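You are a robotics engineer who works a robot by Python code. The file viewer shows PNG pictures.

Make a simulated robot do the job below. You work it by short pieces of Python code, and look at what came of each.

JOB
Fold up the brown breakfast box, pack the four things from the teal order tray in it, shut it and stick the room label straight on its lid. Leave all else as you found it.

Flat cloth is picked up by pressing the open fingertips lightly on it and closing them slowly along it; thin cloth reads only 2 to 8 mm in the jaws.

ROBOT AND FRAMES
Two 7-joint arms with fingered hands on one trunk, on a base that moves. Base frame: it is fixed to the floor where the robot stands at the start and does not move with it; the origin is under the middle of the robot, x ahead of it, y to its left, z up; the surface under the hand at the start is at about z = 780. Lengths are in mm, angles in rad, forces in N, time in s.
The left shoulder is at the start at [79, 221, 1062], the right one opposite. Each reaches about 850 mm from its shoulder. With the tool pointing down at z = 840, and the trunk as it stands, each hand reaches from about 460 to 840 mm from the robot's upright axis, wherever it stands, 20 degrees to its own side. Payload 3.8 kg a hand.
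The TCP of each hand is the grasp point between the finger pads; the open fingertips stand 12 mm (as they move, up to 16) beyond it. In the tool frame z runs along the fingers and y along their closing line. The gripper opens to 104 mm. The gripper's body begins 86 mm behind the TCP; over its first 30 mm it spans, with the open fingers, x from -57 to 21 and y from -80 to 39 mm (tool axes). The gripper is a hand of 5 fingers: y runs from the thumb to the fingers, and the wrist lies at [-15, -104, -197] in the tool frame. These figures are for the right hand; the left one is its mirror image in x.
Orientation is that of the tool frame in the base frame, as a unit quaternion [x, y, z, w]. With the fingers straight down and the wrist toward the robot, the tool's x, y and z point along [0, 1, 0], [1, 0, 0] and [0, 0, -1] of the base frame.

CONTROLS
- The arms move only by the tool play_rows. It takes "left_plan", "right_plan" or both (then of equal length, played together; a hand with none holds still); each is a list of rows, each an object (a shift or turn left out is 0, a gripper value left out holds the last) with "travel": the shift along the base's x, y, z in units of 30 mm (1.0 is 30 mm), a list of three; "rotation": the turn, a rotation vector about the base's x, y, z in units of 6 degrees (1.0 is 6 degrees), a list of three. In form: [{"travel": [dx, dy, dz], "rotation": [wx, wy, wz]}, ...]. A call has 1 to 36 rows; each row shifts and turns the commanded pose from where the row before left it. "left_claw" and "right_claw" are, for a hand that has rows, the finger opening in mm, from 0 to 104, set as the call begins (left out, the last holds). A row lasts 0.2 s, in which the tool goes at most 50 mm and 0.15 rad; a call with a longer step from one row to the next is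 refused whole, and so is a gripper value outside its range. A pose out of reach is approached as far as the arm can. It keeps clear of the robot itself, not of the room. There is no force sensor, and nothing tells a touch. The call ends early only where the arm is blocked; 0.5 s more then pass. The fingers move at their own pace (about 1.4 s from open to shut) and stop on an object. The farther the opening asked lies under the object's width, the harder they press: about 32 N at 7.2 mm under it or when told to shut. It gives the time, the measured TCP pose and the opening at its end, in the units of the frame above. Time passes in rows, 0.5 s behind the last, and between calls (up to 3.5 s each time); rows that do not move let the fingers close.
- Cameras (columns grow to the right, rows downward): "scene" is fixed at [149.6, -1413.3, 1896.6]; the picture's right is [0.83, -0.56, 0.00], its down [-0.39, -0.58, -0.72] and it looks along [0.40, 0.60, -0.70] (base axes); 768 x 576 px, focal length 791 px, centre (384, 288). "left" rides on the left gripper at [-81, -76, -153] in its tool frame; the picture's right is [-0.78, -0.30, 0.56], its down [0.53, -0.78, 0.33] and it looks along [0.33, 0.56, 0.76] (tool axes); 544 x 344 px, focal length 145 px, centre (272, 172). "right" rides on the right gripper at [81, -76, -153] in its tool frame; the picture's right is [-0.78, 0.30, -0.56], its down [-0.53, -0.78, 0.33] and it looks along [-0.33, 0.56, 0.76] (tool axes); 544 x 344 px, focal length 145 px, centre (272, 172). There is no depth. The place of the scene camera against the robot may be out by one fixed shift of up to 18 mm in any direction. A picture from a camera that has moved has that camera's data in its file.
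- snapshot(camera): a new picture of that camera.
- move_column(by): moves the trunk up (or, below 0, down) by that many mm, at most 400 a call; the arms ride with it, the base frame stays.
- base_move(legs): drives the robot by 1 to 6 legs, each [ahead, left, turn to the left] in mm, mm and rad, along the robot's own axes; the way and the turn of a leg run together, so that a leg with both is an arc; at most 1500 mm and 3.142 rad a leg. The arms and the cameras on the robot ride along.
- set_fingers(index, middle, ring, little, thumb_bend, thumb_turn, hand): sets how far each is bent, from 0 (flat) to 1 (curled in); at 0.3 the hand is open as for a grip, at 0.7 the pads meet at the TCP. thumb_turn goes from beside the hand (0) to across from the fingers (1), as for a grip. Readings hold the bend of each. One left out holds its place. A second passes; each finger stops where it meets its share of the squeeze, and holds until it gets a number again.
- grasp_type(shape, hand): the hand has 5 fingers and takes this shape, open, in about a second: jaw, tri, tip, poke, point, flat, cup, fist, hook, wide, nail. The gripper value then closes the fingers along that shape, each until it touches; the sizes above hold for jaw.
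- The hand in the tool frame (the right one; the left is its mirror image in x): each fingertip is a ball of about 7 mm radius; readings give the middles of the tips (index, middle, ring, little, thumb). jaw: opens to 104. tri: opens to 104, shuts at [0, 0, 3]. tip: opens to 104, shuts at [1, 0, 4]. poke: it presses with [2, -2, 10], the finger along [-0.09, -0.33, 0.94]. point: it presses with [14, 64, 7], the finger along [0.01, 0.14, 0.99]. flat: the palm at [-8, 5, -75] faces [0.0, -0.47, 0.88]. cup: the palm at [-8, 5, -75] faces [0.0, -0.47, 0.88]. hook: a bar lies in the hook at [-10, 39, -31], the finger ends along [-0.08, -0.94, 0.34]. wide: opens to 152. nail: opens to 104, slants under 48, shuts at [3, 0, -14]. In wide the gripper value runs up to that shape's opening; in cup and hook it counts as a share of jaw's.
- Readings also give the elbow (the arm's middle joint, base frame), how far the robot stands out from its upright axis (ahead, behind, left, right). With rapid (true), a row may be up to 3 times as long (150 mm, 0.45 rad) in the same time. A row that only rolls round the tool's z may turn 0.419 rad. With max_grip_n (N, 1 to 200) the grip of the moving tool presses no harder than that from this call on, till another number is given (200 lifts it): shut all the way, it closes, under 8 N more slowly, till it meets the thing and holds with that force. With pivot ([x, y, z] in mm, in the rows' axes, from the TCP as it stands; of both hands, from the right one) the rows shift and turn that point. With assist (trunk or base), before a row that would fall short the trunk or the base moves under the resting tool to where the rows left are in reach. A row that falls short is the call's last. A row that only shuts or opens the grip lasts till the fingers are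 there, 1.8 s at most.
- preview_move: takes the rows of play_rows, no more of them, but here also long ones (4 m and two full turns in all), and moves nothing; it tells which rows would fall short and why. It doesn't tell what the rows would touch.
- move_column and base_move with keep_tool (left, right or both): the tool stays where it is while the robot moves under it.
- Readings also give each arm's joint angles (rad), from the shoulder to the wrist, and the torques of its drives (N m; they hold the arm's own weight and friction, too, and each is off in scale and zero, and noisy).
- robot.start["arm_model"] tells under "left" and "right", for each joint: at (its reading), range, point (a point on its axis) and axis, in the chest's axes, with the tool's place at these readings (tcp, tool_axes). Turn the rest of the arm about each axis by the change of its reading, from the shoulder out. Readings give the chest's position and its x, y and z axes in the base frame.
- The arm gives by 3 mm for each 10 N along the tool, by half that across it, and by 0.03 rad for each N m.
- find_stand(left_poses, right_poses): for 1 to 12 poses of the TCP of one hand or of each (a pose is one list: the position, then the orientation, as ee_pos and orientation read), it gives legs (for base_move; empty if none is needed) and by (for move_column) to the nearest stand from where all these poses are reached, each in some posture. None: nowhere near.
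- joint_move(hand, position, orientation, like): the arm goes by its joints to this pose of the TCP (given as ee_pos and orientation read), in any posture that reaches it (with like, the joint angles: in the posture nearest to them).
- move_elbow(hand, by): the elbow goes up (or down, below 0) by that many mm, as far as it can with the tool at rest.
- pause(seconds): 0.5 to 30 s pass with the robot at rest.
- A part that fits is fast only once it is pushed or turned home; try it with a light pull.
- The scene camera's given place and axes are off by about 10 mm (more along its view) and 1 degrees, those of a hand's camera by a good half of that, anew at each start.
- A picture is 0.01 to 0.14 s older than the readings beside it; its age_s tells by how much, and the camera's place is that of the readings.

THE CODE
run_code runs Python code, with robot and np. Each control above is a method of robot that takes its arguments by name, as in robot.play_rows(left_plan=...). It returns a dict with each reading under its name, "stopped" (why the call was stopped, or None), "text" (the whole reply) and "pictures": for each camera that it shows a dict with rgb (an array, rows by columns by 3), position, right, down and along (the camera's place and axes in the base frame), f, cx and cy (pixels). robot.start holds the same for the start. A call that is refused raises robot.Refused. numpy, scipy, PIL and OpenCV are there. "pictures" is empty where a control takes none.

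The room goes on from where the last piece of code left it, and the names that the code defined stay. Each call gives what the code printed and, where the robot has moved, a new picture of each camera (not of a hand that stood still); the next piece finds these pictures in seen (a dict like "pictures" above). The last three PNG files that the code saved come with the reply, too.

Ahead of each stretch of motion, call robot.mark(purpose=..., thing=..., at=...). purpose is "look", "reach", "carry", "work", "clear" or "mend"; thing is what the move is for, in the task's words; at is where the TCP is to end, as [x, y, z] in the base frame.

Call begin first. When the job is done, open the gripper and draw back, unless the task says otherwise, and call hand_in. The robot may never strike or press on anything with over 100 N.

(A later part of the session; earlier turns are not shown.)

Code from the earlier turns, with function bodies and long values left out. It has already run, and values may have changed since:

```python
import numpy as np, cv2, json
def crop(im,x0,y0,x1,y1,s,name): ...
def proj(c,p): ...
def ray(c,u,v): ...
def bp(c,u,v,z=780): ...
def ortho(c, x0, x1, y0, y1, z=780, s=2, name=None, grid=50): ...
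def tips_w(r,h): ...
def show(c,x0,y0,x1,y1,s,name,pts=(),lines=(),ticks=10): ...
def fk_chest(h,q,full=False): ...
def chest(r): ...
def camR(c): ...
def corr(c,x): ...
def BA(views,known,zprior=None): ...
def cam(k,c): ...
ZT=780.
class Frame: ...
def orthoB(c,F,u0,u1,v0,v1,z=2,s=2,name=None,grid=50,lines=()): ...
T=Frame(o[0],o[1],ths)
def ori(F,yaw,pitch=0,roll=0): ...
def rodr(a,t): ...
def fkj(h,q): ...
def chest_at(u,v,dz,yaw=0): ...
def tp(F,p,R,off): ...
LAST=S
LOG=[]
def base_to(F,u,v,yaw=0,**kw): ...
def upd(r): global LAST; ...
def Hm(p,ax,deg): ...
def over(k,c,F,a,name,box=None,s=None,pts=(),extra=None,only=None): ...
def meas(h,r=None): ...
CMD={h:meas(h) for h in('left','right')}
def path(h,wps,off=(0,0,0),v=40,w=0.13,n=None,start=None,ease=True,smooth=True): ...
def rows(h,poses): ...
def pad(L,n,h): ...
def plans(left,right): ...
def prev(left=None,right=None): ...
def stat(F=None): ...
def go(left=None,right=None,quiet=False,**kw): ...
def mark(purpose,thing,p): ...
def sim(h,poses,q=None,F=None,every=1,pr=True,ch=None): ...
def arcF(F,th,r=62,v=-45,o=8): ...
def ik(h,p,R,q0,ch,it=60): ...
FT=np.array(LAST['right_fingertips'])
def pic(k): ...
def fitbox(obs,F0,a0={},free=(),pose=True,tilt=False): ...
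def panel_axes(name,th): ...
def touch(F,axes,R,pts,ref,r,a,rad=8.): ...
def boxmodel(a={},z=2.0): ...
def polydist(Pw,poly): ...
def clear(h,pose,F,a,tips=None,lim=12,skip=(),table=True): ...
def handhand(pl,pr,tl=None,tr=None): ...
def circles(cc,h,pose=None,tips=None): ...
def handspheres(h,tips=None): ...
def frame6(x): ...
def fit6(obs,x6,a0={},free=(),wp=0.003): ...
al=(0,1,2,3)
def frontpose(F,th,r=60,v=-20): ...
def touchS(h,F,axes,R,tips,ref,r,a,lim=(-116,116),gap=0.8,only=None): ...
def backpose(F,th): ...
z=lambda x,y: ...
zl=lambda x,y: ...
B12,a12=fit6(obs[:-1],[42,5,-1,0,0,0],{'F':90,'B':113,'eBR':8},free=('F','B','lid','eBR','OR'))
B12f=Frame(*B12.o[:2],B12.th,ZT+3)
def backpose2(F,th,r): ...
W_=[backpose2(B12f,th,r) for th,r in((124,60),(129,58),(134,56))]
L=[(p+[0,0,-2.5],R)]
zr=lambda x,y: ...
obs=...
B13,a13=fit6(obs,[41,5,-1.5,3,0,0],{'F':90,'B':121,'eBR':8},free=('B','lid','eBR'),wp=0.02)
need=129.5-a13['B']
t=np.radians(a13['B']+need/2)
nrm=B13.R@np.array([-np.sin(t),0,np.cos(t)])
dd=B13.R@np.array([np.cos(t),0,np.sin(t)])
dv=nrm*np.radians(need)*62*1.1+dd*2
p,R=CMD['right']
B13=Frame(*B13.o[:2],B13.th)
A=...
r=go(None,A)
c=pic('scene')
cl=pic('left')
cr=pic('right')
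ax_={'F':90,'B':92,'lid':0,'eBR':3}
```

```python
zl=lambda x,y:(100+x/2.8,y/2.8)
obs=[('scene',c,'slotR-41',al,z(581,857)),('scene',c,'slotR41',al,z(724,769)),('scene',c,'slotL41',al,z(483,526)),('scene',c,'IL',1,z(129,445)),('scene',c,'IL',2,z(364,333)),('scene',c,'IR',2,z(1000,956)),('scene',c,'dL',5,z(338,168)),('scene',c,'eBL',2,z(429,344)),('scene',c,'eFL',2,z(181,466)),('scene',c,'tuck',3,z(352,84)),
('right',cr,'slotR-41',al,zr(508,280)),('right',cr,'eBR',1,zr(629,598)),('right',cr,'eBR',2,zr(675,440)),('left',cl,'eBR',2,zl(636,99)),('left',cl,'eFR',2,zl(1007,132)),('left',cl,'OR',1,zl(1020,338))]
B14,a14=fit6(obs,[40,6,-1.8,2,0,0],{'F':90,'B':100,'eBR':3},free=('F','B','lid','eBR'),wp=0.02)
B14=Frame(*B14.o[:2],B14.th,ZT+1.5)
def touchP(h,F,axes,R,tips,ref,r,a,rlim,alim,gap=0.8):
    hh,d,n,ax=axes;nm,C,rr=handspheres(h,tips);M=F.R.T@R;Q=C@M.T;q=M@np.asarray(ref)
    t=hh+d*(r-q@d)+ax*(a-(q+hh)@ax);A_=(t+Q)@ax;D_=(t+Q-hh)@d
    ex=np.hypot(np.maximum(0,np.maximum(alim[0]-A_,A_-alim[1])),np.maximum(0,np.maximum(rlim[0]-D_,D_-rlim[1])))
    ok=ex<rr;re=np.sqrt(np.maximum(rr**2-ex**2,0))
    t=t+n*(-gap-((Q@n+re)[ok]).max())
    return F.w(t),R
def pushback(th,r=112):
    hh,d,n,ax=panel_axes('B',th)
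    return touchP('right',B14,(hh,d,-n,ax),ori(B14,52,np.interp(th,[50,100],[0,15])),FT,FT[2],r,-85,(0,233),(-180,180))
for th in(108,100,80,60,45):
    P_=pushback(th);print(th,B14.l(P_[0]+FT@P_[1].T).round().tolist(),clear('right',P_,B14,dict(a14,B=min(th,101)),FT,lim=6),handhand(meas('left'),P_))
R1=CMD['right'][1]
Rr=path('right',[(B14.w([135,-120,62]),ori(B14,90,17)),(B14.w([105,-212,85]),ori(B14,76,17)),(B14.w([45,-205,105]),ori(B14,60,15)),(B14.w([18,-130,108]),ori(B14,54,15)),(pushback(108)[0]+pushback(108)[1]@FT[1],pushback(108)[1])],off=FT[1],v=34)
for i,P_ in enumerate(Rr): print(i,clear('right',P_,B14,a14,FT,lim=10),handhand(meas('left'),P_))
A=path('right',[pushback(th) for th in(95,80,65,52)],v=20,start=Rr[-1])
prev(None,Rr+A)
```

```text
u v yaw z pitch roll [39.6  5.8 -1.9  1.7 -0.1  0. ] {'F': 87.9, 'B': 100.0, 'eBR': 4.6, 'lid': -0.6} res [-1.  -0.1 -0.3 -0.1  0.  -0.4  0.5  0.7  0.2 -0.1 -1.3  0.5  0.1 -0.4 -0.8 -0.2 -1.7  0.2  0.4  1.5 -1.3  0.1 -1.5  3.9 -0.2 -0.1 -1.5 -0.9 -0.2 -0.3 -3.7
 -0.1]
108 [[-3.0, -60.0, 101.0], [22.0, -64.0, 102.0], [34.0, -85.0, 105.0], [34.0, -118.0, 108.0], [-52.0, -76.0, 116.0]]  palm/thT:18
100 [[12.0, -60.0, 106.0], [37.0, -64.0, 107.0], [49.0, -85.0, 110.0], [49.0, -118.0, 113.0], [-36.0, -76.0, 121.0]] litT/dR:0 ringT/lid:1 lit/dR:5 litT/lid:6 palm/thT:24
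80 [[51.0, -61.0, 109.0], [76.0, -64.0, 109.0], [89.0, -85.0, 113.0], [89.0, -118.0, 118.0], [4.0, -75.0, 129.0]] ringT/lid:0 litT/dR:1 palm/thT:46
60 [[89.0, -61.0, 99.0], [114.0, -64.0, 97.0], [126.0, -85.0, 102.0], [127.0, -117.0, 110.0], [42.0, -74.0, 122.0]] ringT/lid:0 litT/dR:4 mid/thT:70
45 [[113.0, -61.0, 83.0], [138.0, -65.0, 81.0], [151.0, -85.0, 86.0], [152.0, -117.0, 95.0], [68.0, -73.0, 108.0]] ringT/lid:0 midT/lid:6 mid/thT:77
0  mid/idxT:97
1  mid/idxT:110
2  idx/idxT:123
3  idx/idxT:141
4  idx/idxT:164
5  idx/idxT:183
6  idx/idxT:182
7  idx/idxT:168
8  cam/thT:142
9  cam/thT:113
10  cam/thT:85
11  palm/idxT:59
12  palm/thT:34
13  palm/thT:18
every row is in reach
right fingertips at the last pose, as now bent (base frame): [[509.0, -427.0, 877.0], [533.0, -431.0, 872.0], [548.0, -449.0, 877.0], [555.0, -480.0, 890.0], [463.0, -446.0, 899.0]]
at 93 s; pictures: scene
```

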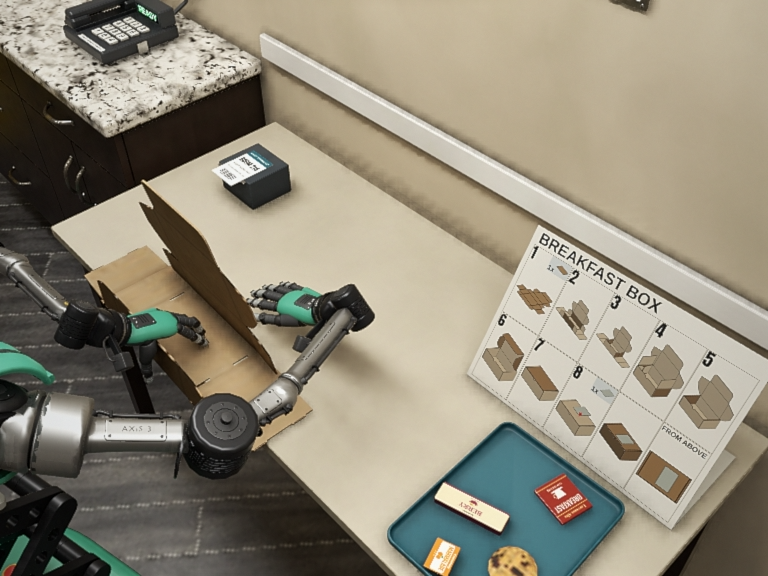

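```python
def pushback(th,r=112):
    hh,d,n,ax=panel_axes('B',th)
    return touchP('right',B14,(hh,d,-n,ax),ori(B14,52,np.interp(th,[50,100],[0,15])),FT,FT[2],r,-88,(0,233),(-180,180))
P0=pushback(105)
Rr=path('right',[(B14.w([135,-120,62]),ori(B14,90,17)),(B14.w([105,-212,85]),ori(B14,76,17)),(B14.w([48,-205,105]),ori(B14,60,15)),(B14.w([24,-130,108]),ori(B14,54,15)),(P0[0]+P0[1]@FT[1],P0[1])],off=FT[1],v=36)
A=path('right',[pushback(th) for th in(95,80,65,54,47)],v=22,start=Rr[-1])
A2=path('right',[pushback(th) for th in(62,80,98)],v=26,start=A[-1])
mark('mend','back wall of the box',A[-1][0])
r=go(None,Rr+A+A[-1:]+A2)
c=pic('scene');cl=pic('left');cr=pic('right')
ax_={'F':88,'B':86,'lid':-1,'eBR':4}
over('scene',c,B14,ax_,'a.png',box=(50,138,393,428),s=3.8)
over('left',cl,B14,ax_,'b.png',box=(100,0,544,344),s=2.8)
```

```text
left tcp [ -8.6 -24.8   3.3] err [ 0.  -0.9  7.7] rot [ 0.  -1.8 -0. ] w 95.8 bend [0.3, 0.3, 0.3, 0.3, 0.38, 0.97] 
   q [1.44, 0.187, -1.6, 1.962, 0.379, -1.548, 1.48] elb [-184.  322.  175.] 
   tips [[49.7, -33.1, 10.2], [50.0, -16.7, 9.4], [50.6, -0.6, 11.4], [45.6, 16.5, 31.4], [-64.1, -23.9, -7.8]]
right tcp [   4.5 -133.5   64.7] err [-2.6 -3.   0.2] rot [-0.3 -0.2 -0.4] w 0.1 bend [0.0, 0.0, 0.0, 0.0, 0.7, 0.0] 
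   q [0.298, 2.19, -0.485, 2.447, 2.126, 0.044, -0.393] elb [-260. -432.  439.] 
   tips [[52.7, -58.8, 112.1], [76.3, -65.2, 109.3], [86.8, -87.0, 112.6], [87.6, -120.1, 119.8], [1.3, -72.9, 123.9]]
at 98 s; pictures: scene, right, a.png, b.png
```

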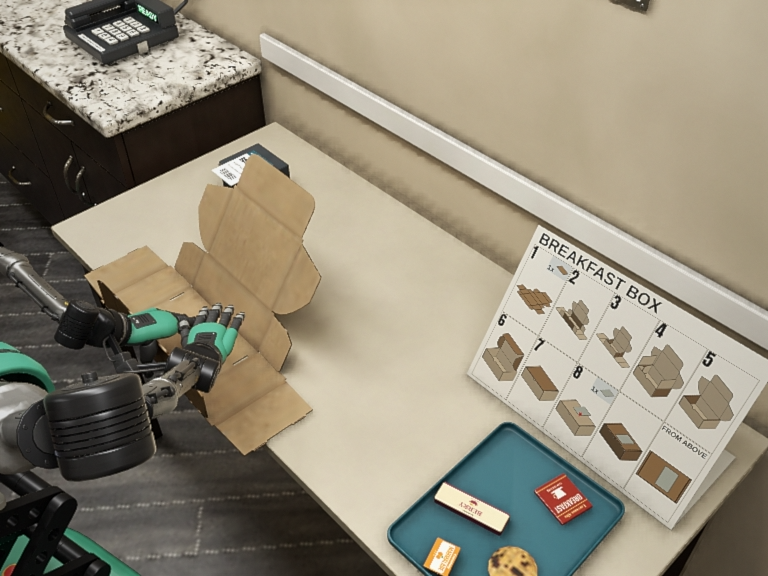

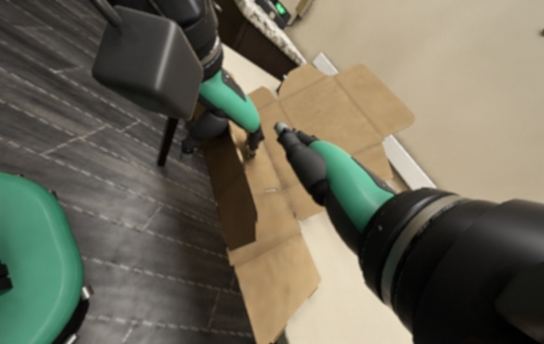

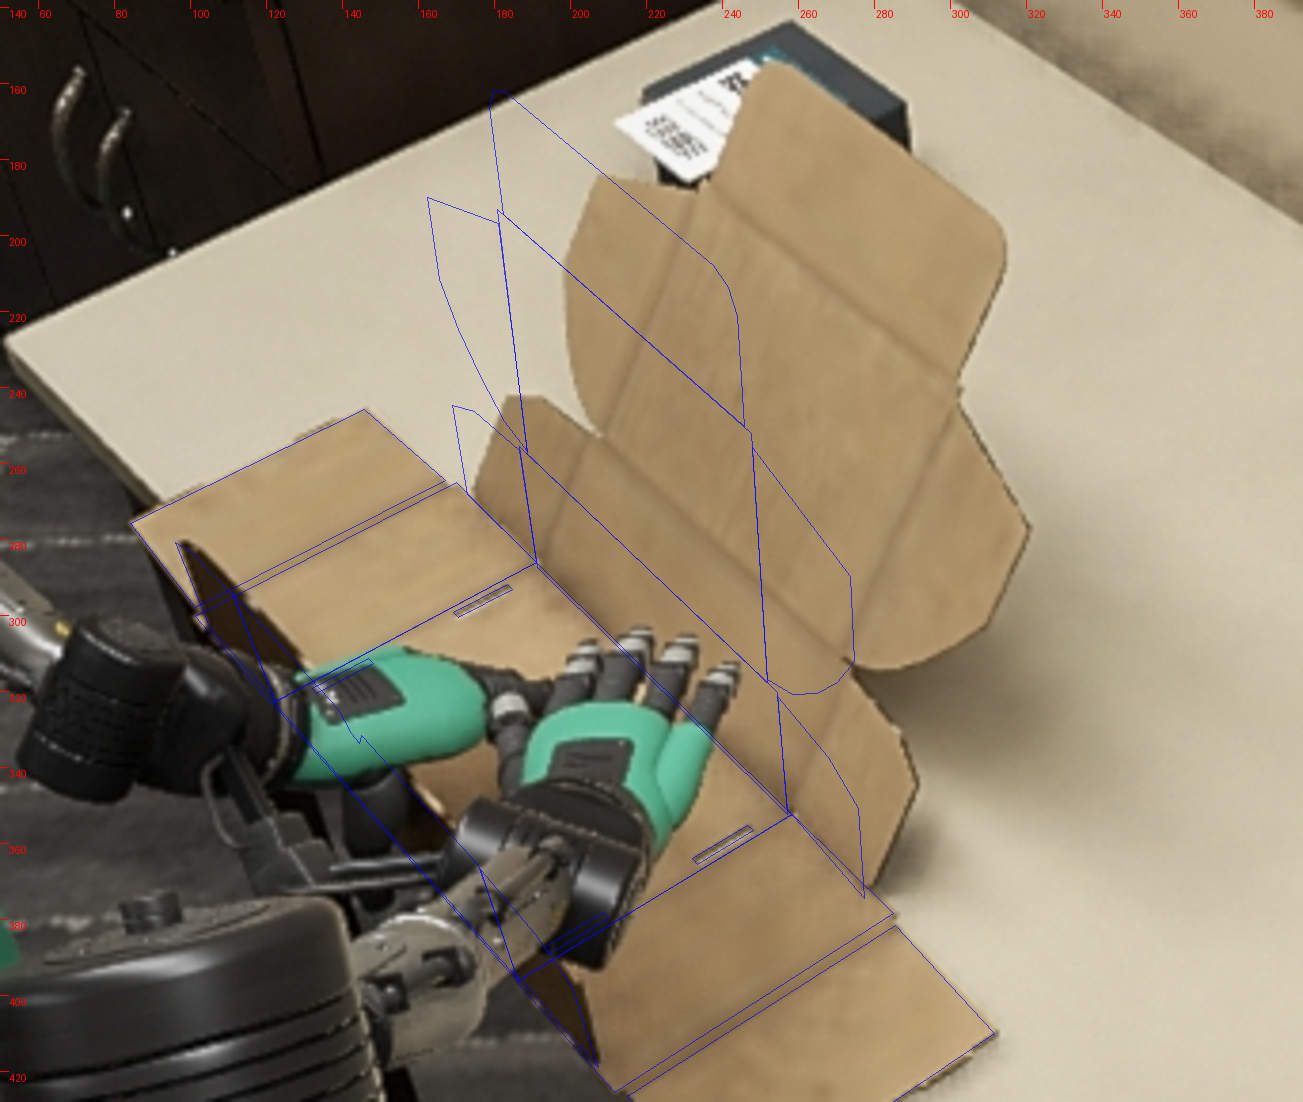

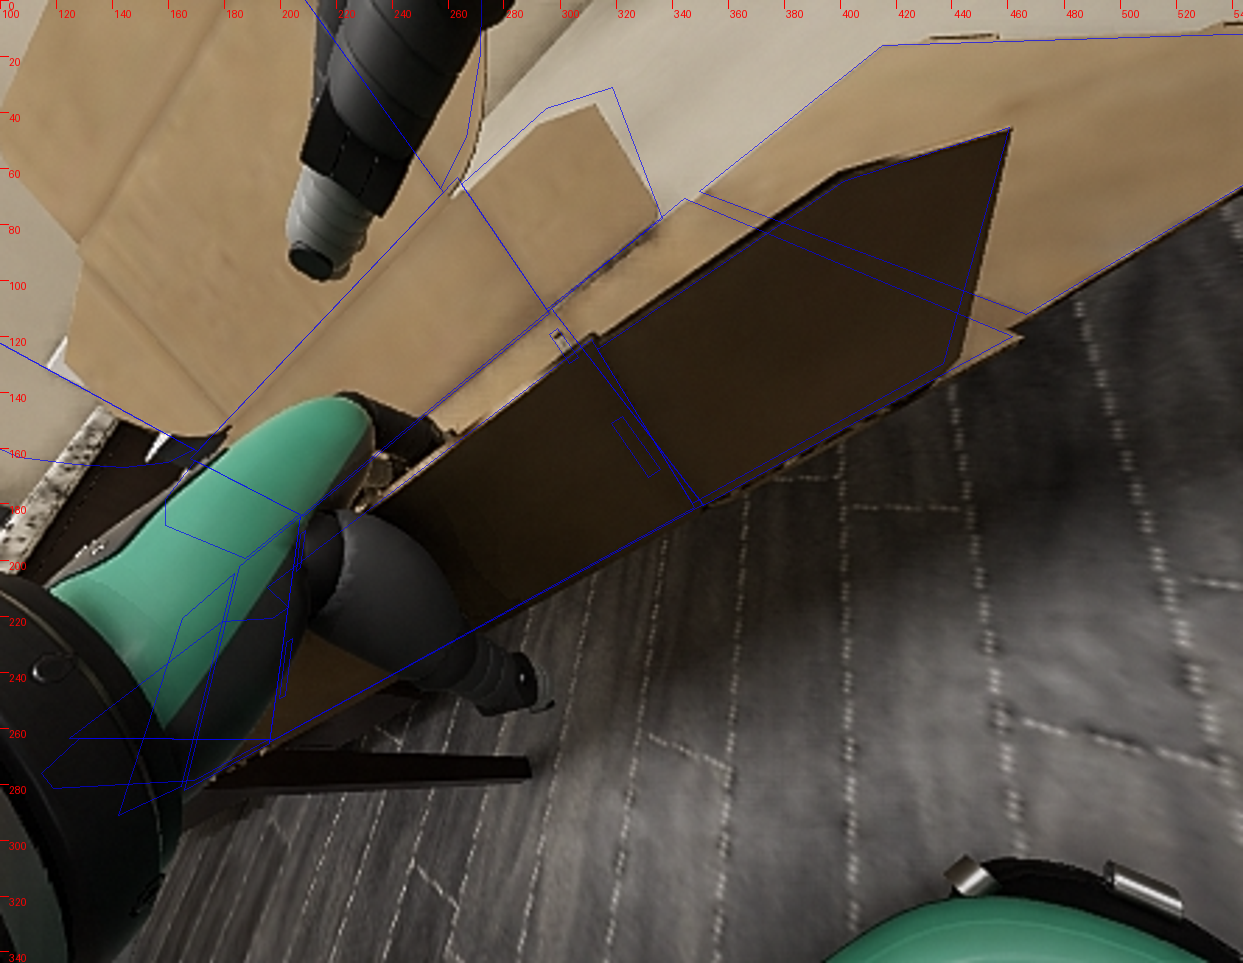

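```python
z=lambda x,y:(50+x/3.8,138+y/3.8)
obs=[('scene',c,'slotR41',al,z(724,844)),('scene',c,'slotL41',al,z(483,601)),('scene',c,'IL',1,z(129,522)),('scene',c,'IL',2,z(364,408)),('scene',c,'IR',2,z(1000,1032)),('scene',c,'dL',5,z(598,175)),('scene',c,'eBL',2,z(506,395)),('scene',c,'dR',5,z(1032,527)),('scene',c,'eBR',2,z(920,785)),('scene',c,'B',1,z(595,435)),('scene',c,'tuck',7,z(958,378)),
('left',cl,'eBR',2,zl(596,104)),('left',cl,'eFR',2,zl(1012,127)),('left',cl,'OR',1,zl(1022,337)),('left',cl,'B',2,zl(455,194))]
_,a15=fit6(obs,[40,6,-1.9,1.5,0,0],{'F':88,'B':58,'eBR':3},free=('F','B','lid','eBR'),wp=0.02)
def backpose3(th,v=-78,r=62):
    return touchS('right',B14,panel_axes('B',th),ori(B14,np.interp(th,[45,90],[88,97]),np.interp(th,[45,90,130],[22,19,15])),FT,FT[4],r,v)
P0=backpose3(47)
m0=P0[0]+P0[1]@FT[1]
Rr=path('right',[(B14.w([45,-170,105]),ori(B14,60,15)),(B14.w([95,-222,75]),ori(B14,72,18)),(B14.w([160,-200,36]),ori(B14,82,22)),(m0+B14.R@[0,-70,0],P0[1]),(m0,P0[1],28)],off=FT[1],v=38)
for i,P_ in enumerate(Rr): print(i,clear('right',P_,B14,a15,FT,lim=10))
A=path('right',[backpose3(th) for th in(58,70,82,92)],v=14,start=Rr[-1])
A2=path('right',[backpose3(76)],n=2,start=A[-1])
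prev(None,Rr+A+A2)
```

```text
u v yaw z pitch roll [38.6  5.1 -1.7  1.5 -0.5  0.1] {'F': 89.3, 'B': 54.2, 'eBR': 3.5, 'lid': 1.6} res [-0.4  0.4 -0.5  0.3 -0.2  1.3 -0.6  0.6 -1.2  0.5  1.2 -0.1  0.6 -0.1 -0.   1.   0.3 -0.1 -0.6 -1.  -0.8  1.5 -1.9 -0.3  0.  -0.2 -1.4 -0.1  2.4 -2.6]
0 
1 
2 
3 
4 
5 
6 
7 
8 
9 
10 thT/eBR:8
11 thT/eBR:10
12 thT/B:9 thT/eBR:10
13 thT/B:9
14 thT/B:8 th/B:10
every row is in reach
right fingertips at the last pose, as now bent (base frame): [[526.0, -397.0, 834.0], [547.0, -383.0, 832.0], [570.0, -388.0, 834.0], [597.0, -408.0, 839.0], [507.0, -447.0, 842.0]]
at 99 s; pictures: scene, left
```

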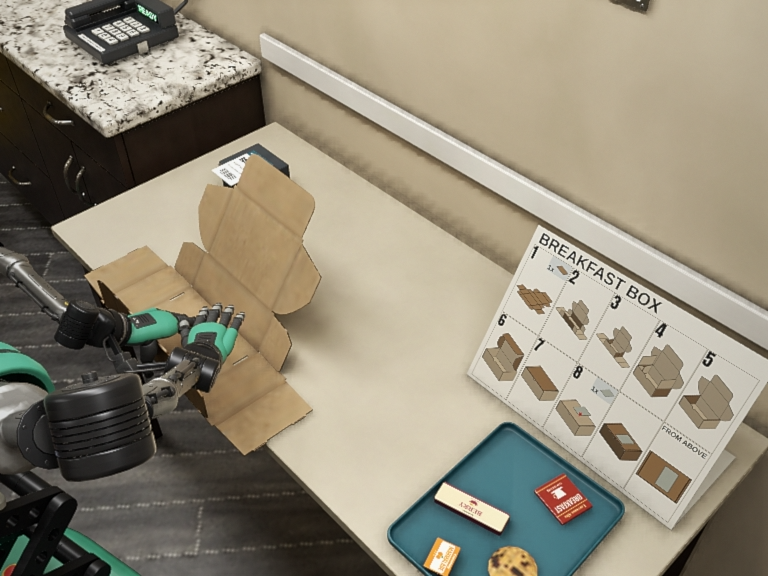

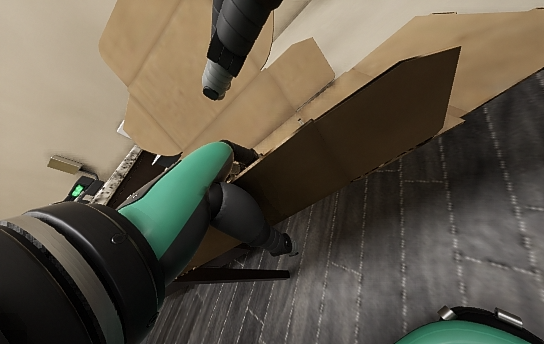

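```python
mark('mend','back wall of the box',A[-1][0])
r=go(None,Rr+A)
c0=pic('scene')
r=go(None,A2)
c=pic('scene');cl=pic('left');cr=pic('right')
ax_={'F':89,'B':88,'lid':1,'eBR':4}
over('scene',c0,B14,ax_,'a.png',box=(50,138,393,428),s=3.8)
over('scene',c,B14,ax_,'b.png',box=(50,138,393,428),s=3.8)
```

```text
left tcp [ -7.9 -24.5   3. ] err [ 0.8 -0.6  7.4] rot [ 0.  -1.8 -0.1] w 98.6 bend [0.3, 0.3, 0.3, 0.3, 0.34, 0.97] 
   q [1.442, 0.187, -1.597, 1.963, 0.38, -1.552, 1.478] elb [-185.  322.  174.] 
   tips [[50.4, -32.9, 9.9], [50.8, -16.5, 9.1], [51.4, -0.4, 11.1], [46.4, 16.7, 31.1], [-66.8, -23.3, -9.5]]
right tcp [ 161.3 -111.5    2.7] err [-1.9 -1.8  0.5] rot [-0.3  0.1 -0.3] w 0.1 bend [0.0, 0.0, 0.0, 0.0, 0.33, 0.0] 
   q [1.421, 0.993, -1.335, 1.19, 2.398, -1.194, -1.518] elb [-113. -380.  216.] 
   tips [[143.1, -28.3, 56.6], [164.3, -15.9, 54.4], [187.1, -24.0, 56.7], [211.3, -47.3, 61.9], [119.6, -76.3, 65.1]]
left tcp [ -8.3 -24.7   3.1] err [ 0.4 -0.8  7.5] rot [-0.  -1.9 -0.1] w 103.9 bend [0.3, 0.3, 0.3, 0.3, 0.3, 0.97] 
   q [1.442, 0.187, -1.599, 1.965, 0.379, -1.552, 1.48] elb [-185.  322.  174.] 
   tips [[50.0, -33.0, 10.2], [50.4, -16.6, 9.4], [51.0, -0.5, 11.4], [45.9, 16.6, 31.3], [-66.8, -22.0, -8.9]]
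right tcp [ 176.7 -113.9   -2.9] err [-1.6 -2.9 -0.1] rot [-0.  -0.2 -0.3] w 0.1 bend [0.0, 0.0, 0.0, 0.0, 0.32, 0.0] 
   q [1.401, 0.96, -1.314, 1.115, 2.417, -1.185, -1.539] elb [-110. -373.  211.] 
   tips [[162.4, -31.3, 52.9], [184.1, -19.8, 51.0], [206.5, -29.1, 53.2], [229.4, -53.6, 58.0], [133.6, -79.1, 60.7]]
at 104 s; pictures: scene, right, left, a.png, b.png
```

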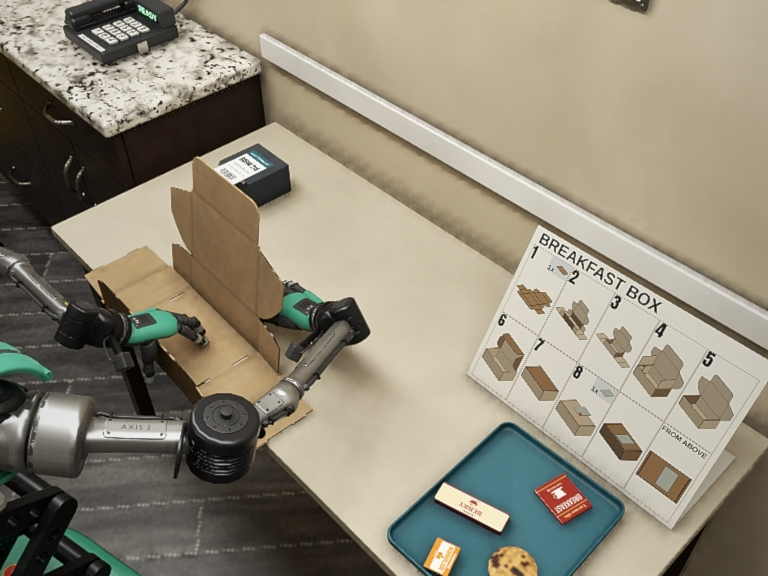

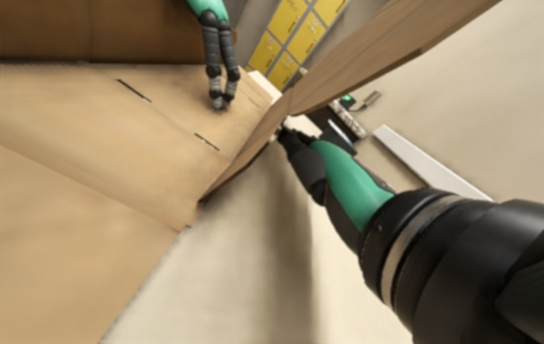

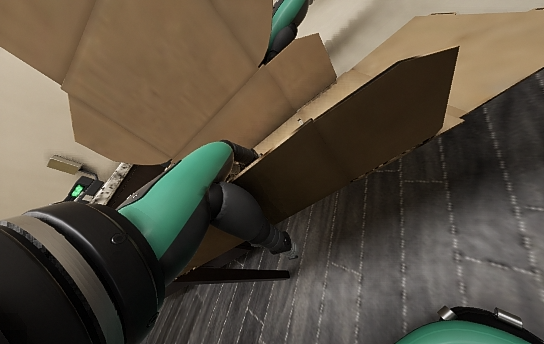

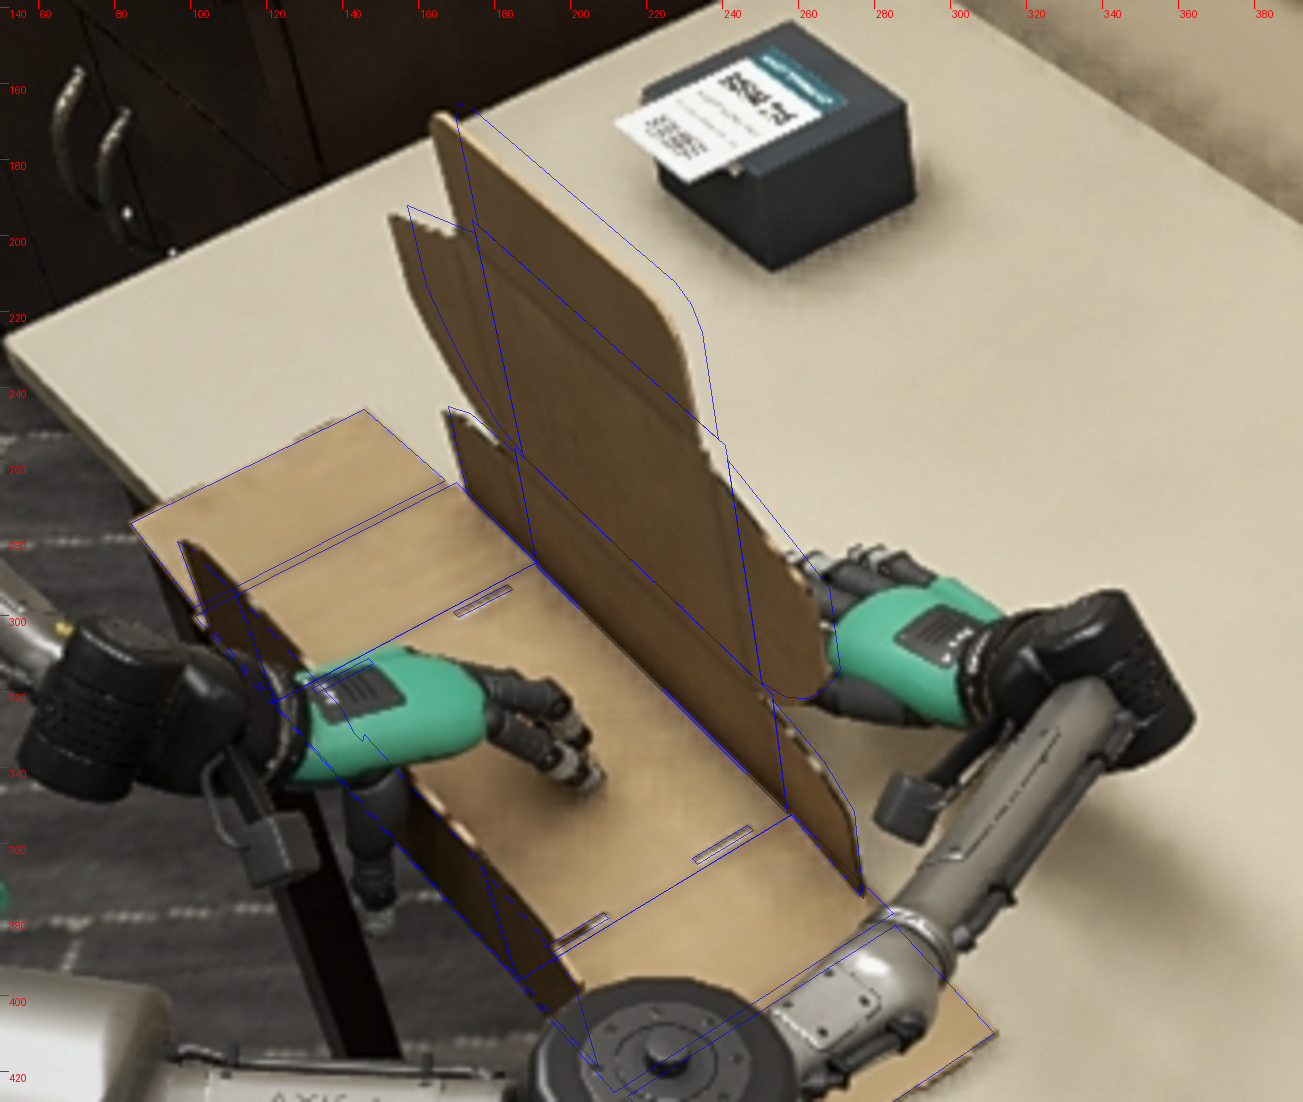

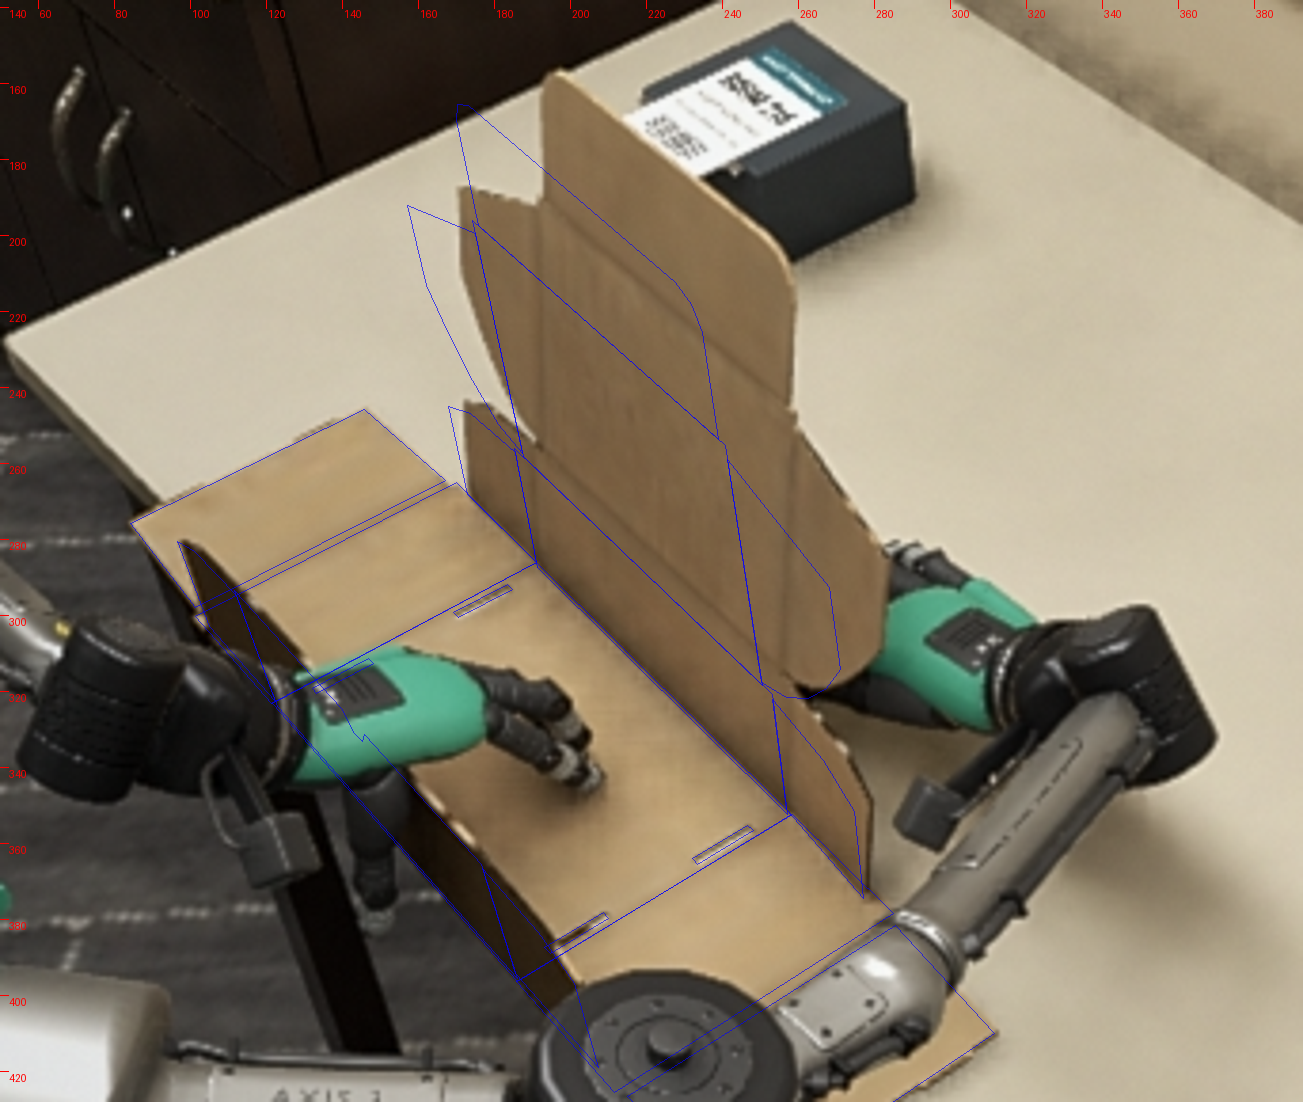

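```python
def thumbangle():
    q=B14.l(tips_w(LAST,'right')[4])-[77,0,1];r_=np.hypot(q[0],q[2]);return np.degrees(np.arctan2(q[2],q[0])+np.arcsin(8.8/r_))
print(thumbangle())
A=path('right',[backpose3(th,r=r_) for th,r_ in((92,63),(105,63),(116,62),(126,61))],v=11)
mark('work','back wall of the box',A[-1][0])
r=go(None,A);print(thumbangle())
c0=pic('scene')
if thumbangle()<121:
    A=path('right',[backpose3(126+123-thumbangle(),r=61)],n=1);r=go(None,A,quiet=True);print(thumbangle());c0=pic('scene')
A2=path('right',[backpose3(th) for th in(110,92,74)],v=15)
r=go(None,A2,quiet=True)
c=pic('scene');cl=pic('left');cr=pic('right')
over('scene',c0,B14,dict(ax_,B=123),'a.png',box=(50,138,393,428),s=3.8)
over('scene',c,B14,dict(ax_,B=86),'b.png',box=(50,138,393,428),s=3.8)
```

```text
79.50432686283273
left tcp [ -7.8 -24.6   2.9] err [ 0.9 -0.7  7.3] rot [-0.  -1.9 -0.1] w 98.5 bend [0.3, 0.3, 0.3, 0.3, 0.33, 0.97] 
   q [1.445, 0.187, -1.597, 1.967, 0.38, -1.553, 1.478] elb [-183.  321.  174.] 
   tips [[50.5, -32.9, 10.0], [50.9, -16.5, 9.2], [51.5, -0.4, 11.2], [46.4, 16.7, 31.1], [-66.2, -21.9, -9.1]]
right tcp [ 127.2 -114.3   -0.9] err [-1.  -2.2  2.3] rot [ 0.   0.3 -0.5] w 0.1 bend [0.0, 0.0, 0.0, 0.0, 0.71, 0.0] 
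   q [1.421, 1.115, -1.375, 1.414, 2.353, -1.096, -1.435] elb [-133. -404.  224.] 
   tips [[109.3, -28.3, 48.3], [130.5, -16.1, 45.5], [153.3, -24.1, 48.3], [177.3, -47.1, 54.8], [86.9, -75.0, 61.0]]
122.6538576030358
at 108 s; pictures: scene, left, a.png, b.png
```

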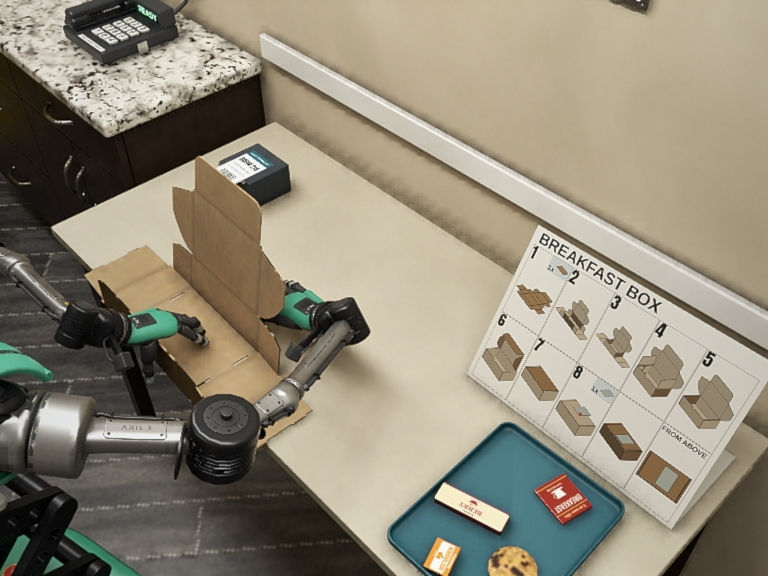

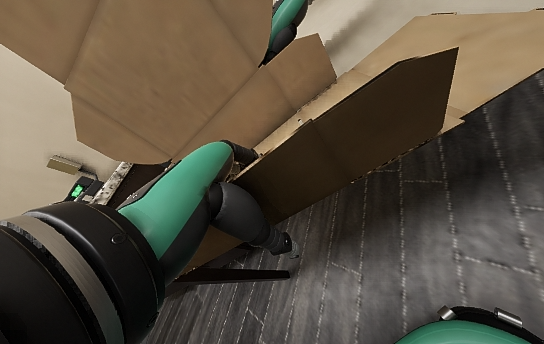

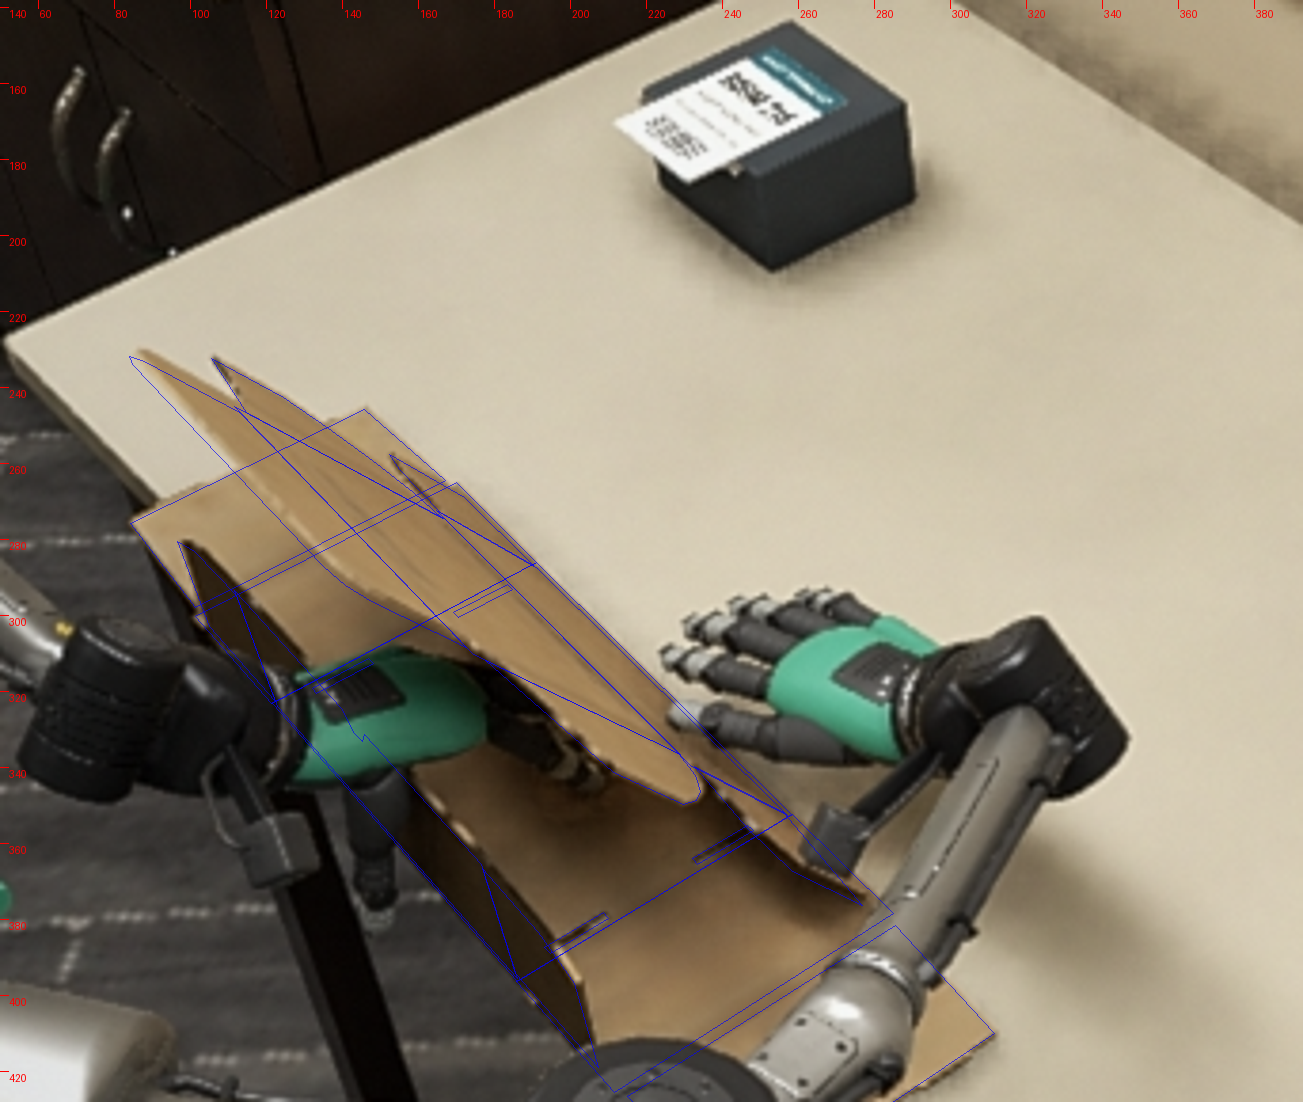

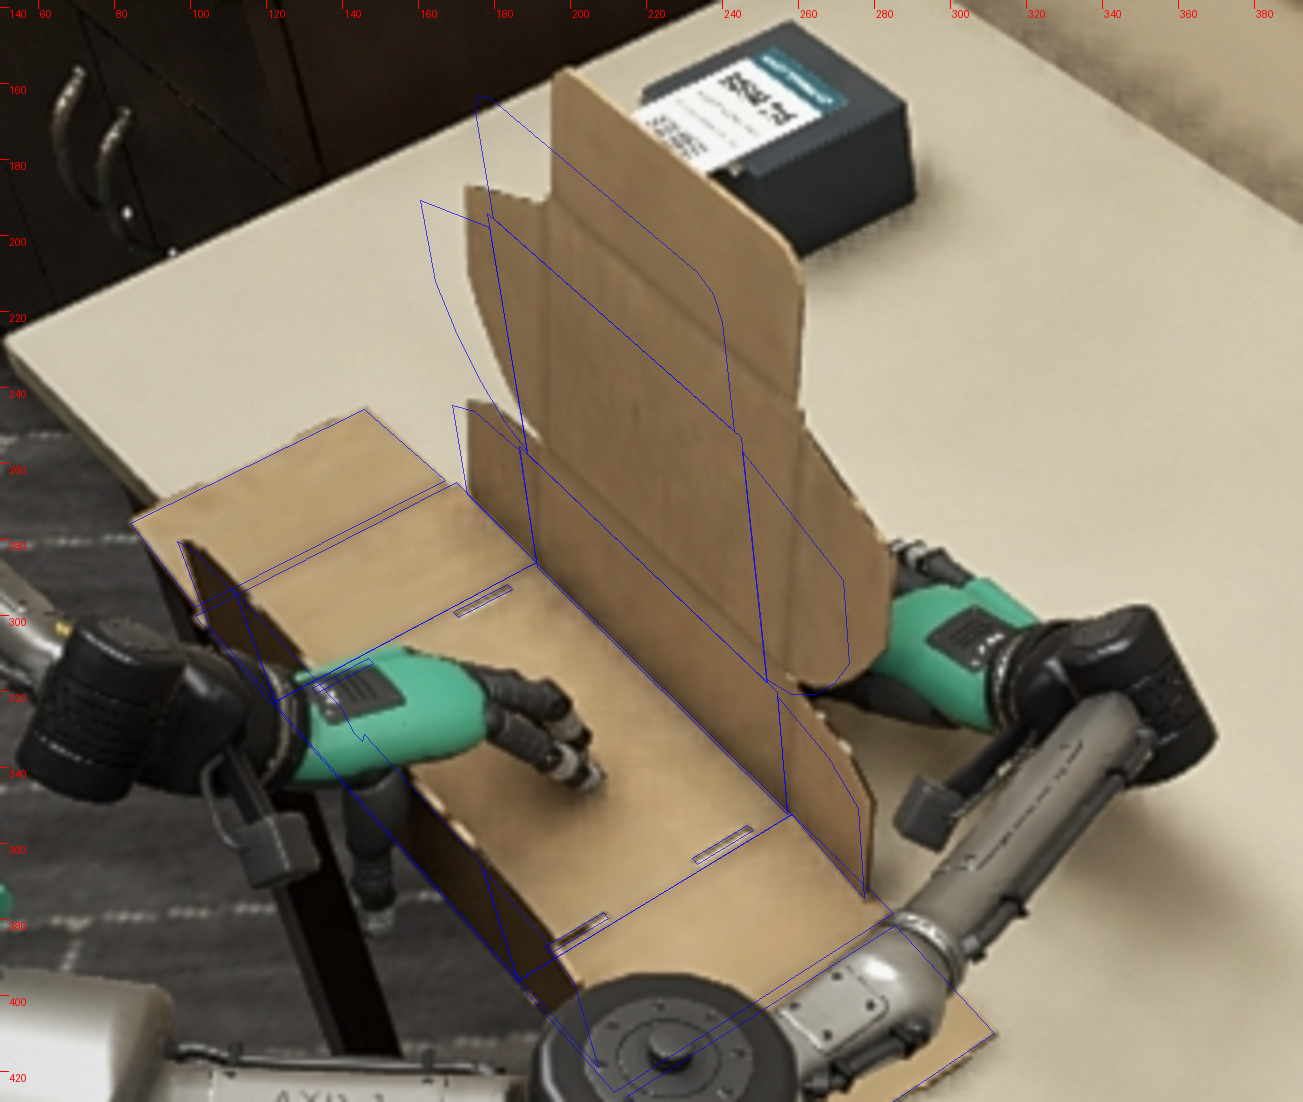

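```python
for i,l in enumerate(LOG):
    if l['time_s']>55:
        q=np.array(l['right_joint angles']);pe,Re,J,pts=fkj('right',q);cp,cR=chest(l)
        tip=tips_w(l,'right')[4];axs=(cR@J[3:]).T;P_=cp+pts@cR.T
        lev=np.cross(axs,tip-P_)/1000
        print(i,l['time_s'],'th',B14.l(tip).round(),l['right_joint torques'],'lev(u,z) j5..7',(lev@T.R)[4:][:,[0,2]].round(2).tolist())
```

```text
25 56.4 th [   4. -395.  127.] [6.92, 9.31, 6.62, -1.2, 0.95, -0.14, 0.13] lev(u,z) j5..7 [[0.08, 0.19], [0.21, -0.08], [0.04, 0.05]]
26 59.3 th [ 137. -167.   19.] [14.47, 5.0, 5.31, 2.45, 1.09, 0.06, 0.2] lev(u,z) j5..7 [[0.05, 0.21], [0.22, -0.06], [0.04, 0.05]]
27 61.3 th [ 139. -127.   19.] [15.46, 3.99, 5.3, 3.25, 1.13, 0.07, 0.13] lev(u,z) j5..7 [[0.03, 0.21], [0.22, -0.05], [0.04, 0.05]]
28 62.4 th [ 140. -127.   19.] [16.24, 3.03, 5.61, 2.62, 1.19, -0.07, 0.16] lev(u,z) j5..7 [[0.03, 0.21], [0.22, -0.05], [0.04, 0.05]]
29 63.8 th [ 131. -147.   20.] [15.16, 4.62, 6.13, 2.4, 1.1, -0.04, 0.14] lev(u,z) j5..7 [[0.03, 0.21], [0.22, -0.04], [0.04, 0.05]]
30 71.3 th [ 130. -145.   20.] [16.63, 5.4, 7.3, 3.73, 1.77, -0.11, 0.27] lev(u,z) j5..7 [[0.03, 0.21], [0.22, -0.04], [0.04, 0.05]]
31 77.3 th [107. -74.  68.] [15.37, 2.84, 6.62, 3.52, 1.25, -0.53, 0.18] lev(u,z) j5..7 [[-0.02, 0.21], [0.21, 0.0], [0.02, 0.05]]
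32 81.3 th [ 65. -77.  61.] [11.01, 2.78, 4.39, 3.47, 0.1, -0.76, -0.17] lev(u,z) j5..7 [[-0.03, 0.2], [0.21, -0.0], [0.03, 0.04]]
33 84.9 th [ 52. -75.  56.] [11.87, 3.23, 5.94, 2.49, 0.46, -0.17, -0.01] lev(u,z) j5..7 [[-0.03, 0.2], [0.21, 0.0], [0.04, 0.04]]
34 88.2 th [ 44. -76.  48.] [11.69, 3.03, 6.34, 3.13, 0.8, -0.33, -0.03] lev(u,z) j5..7 [[-0.03, 0.2], [0.21, 0.0], [0.03, 0.04]]
35 90.6 th [ 92. -90.  60.] [15.7, 2.59, 6.48, 2.24, 0.92, 0.19, 0.14] lev(u,z) j5..7 [[-0.02, 0.2], [0.21, -0.02], [0.03, 0.05]]
36 98.3 th [-36. -80. 122.] [6.33, 6.63, 5.21, -1.82, 0.01, 1.01, 0.19] lev(u,z) j5..7 [[0.06, 0.04], [0.14, 0.17], [0.05, 0.04]]
37 103.4 th [ 83. -79.  64.] [13.97, 2.31, 7.34, 1.61, 0.94, -0.06, 0.1] lev(u,z) j5..7 [[-0.0, 0.2], [0.21, -0.02], [0.03, 0.04]]
38 104.3 th [ 97. -82.  59.] [14.84, 2.52, 7.05, 1.5, 0.87, 0.21, 0.12] lev(u,z) j5..7 [[0.0, 0.21], [0.21, -0.02], [0.04, 0.05]]
39 106.0 th [ 50. -79.  60.] [12.37, 2.42, 6.53, 2.11, 0.52, -0.39, -0.01] lev(u,z) j5..7 [[-0.01, 0.19], [0.21, -0.01], [0.04, 0.04]]
40 107.6 th [100. -80.  59.] [15.28, 2.71, 7.12, 1.49, 0.86, 0.25, 0.13] lev(u,z) j5..7 [[0.0, 0.2], [0.21, -0.02], [0.04, 0.05]]
at 108 s; pictures: none, as the robot has not moved
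```

```python
A=path('right',[backpose3(th,r=r_) for th,r_ in((92,63),(105,63),(116,62),(126,61),(134,60))],v=12)
r=go(None,A,quiet=True);print(thumbangle(),r['right_joint torques'])
c0=pic('scene')
A2=path('right',[backpose3(th) for th in(120,105,90,72)],v=9)
r=go(None,A2,quiet=True);print(thumbangle(),r['right_joint torques'])
c=pic('scene');cl=pic('left');cr=pic('right')
over('scene',c0,B14,dict(ax_,B=131),'a.png',box=(50,138,393,428),s=3.8)
over('scene',c,B14,dict(ax_,B=86),'b.png',box=(50,138,393,428),s=3.8)
over('right',cr,B14,dict(ax_,B=86),'c.png',box=(100,0,400,260),s=4)
```

```text
128.96739906611543 [11.31, 2.67, 6.49, 1.87, 0.49, -0.37, -0.06]
75.12395601487775 [14.57, 2.37, 7.03, 1.22, 0.85, 0.24, 0.19]
at 112 s; pictures: scene, a.png, b.png, c.png
```

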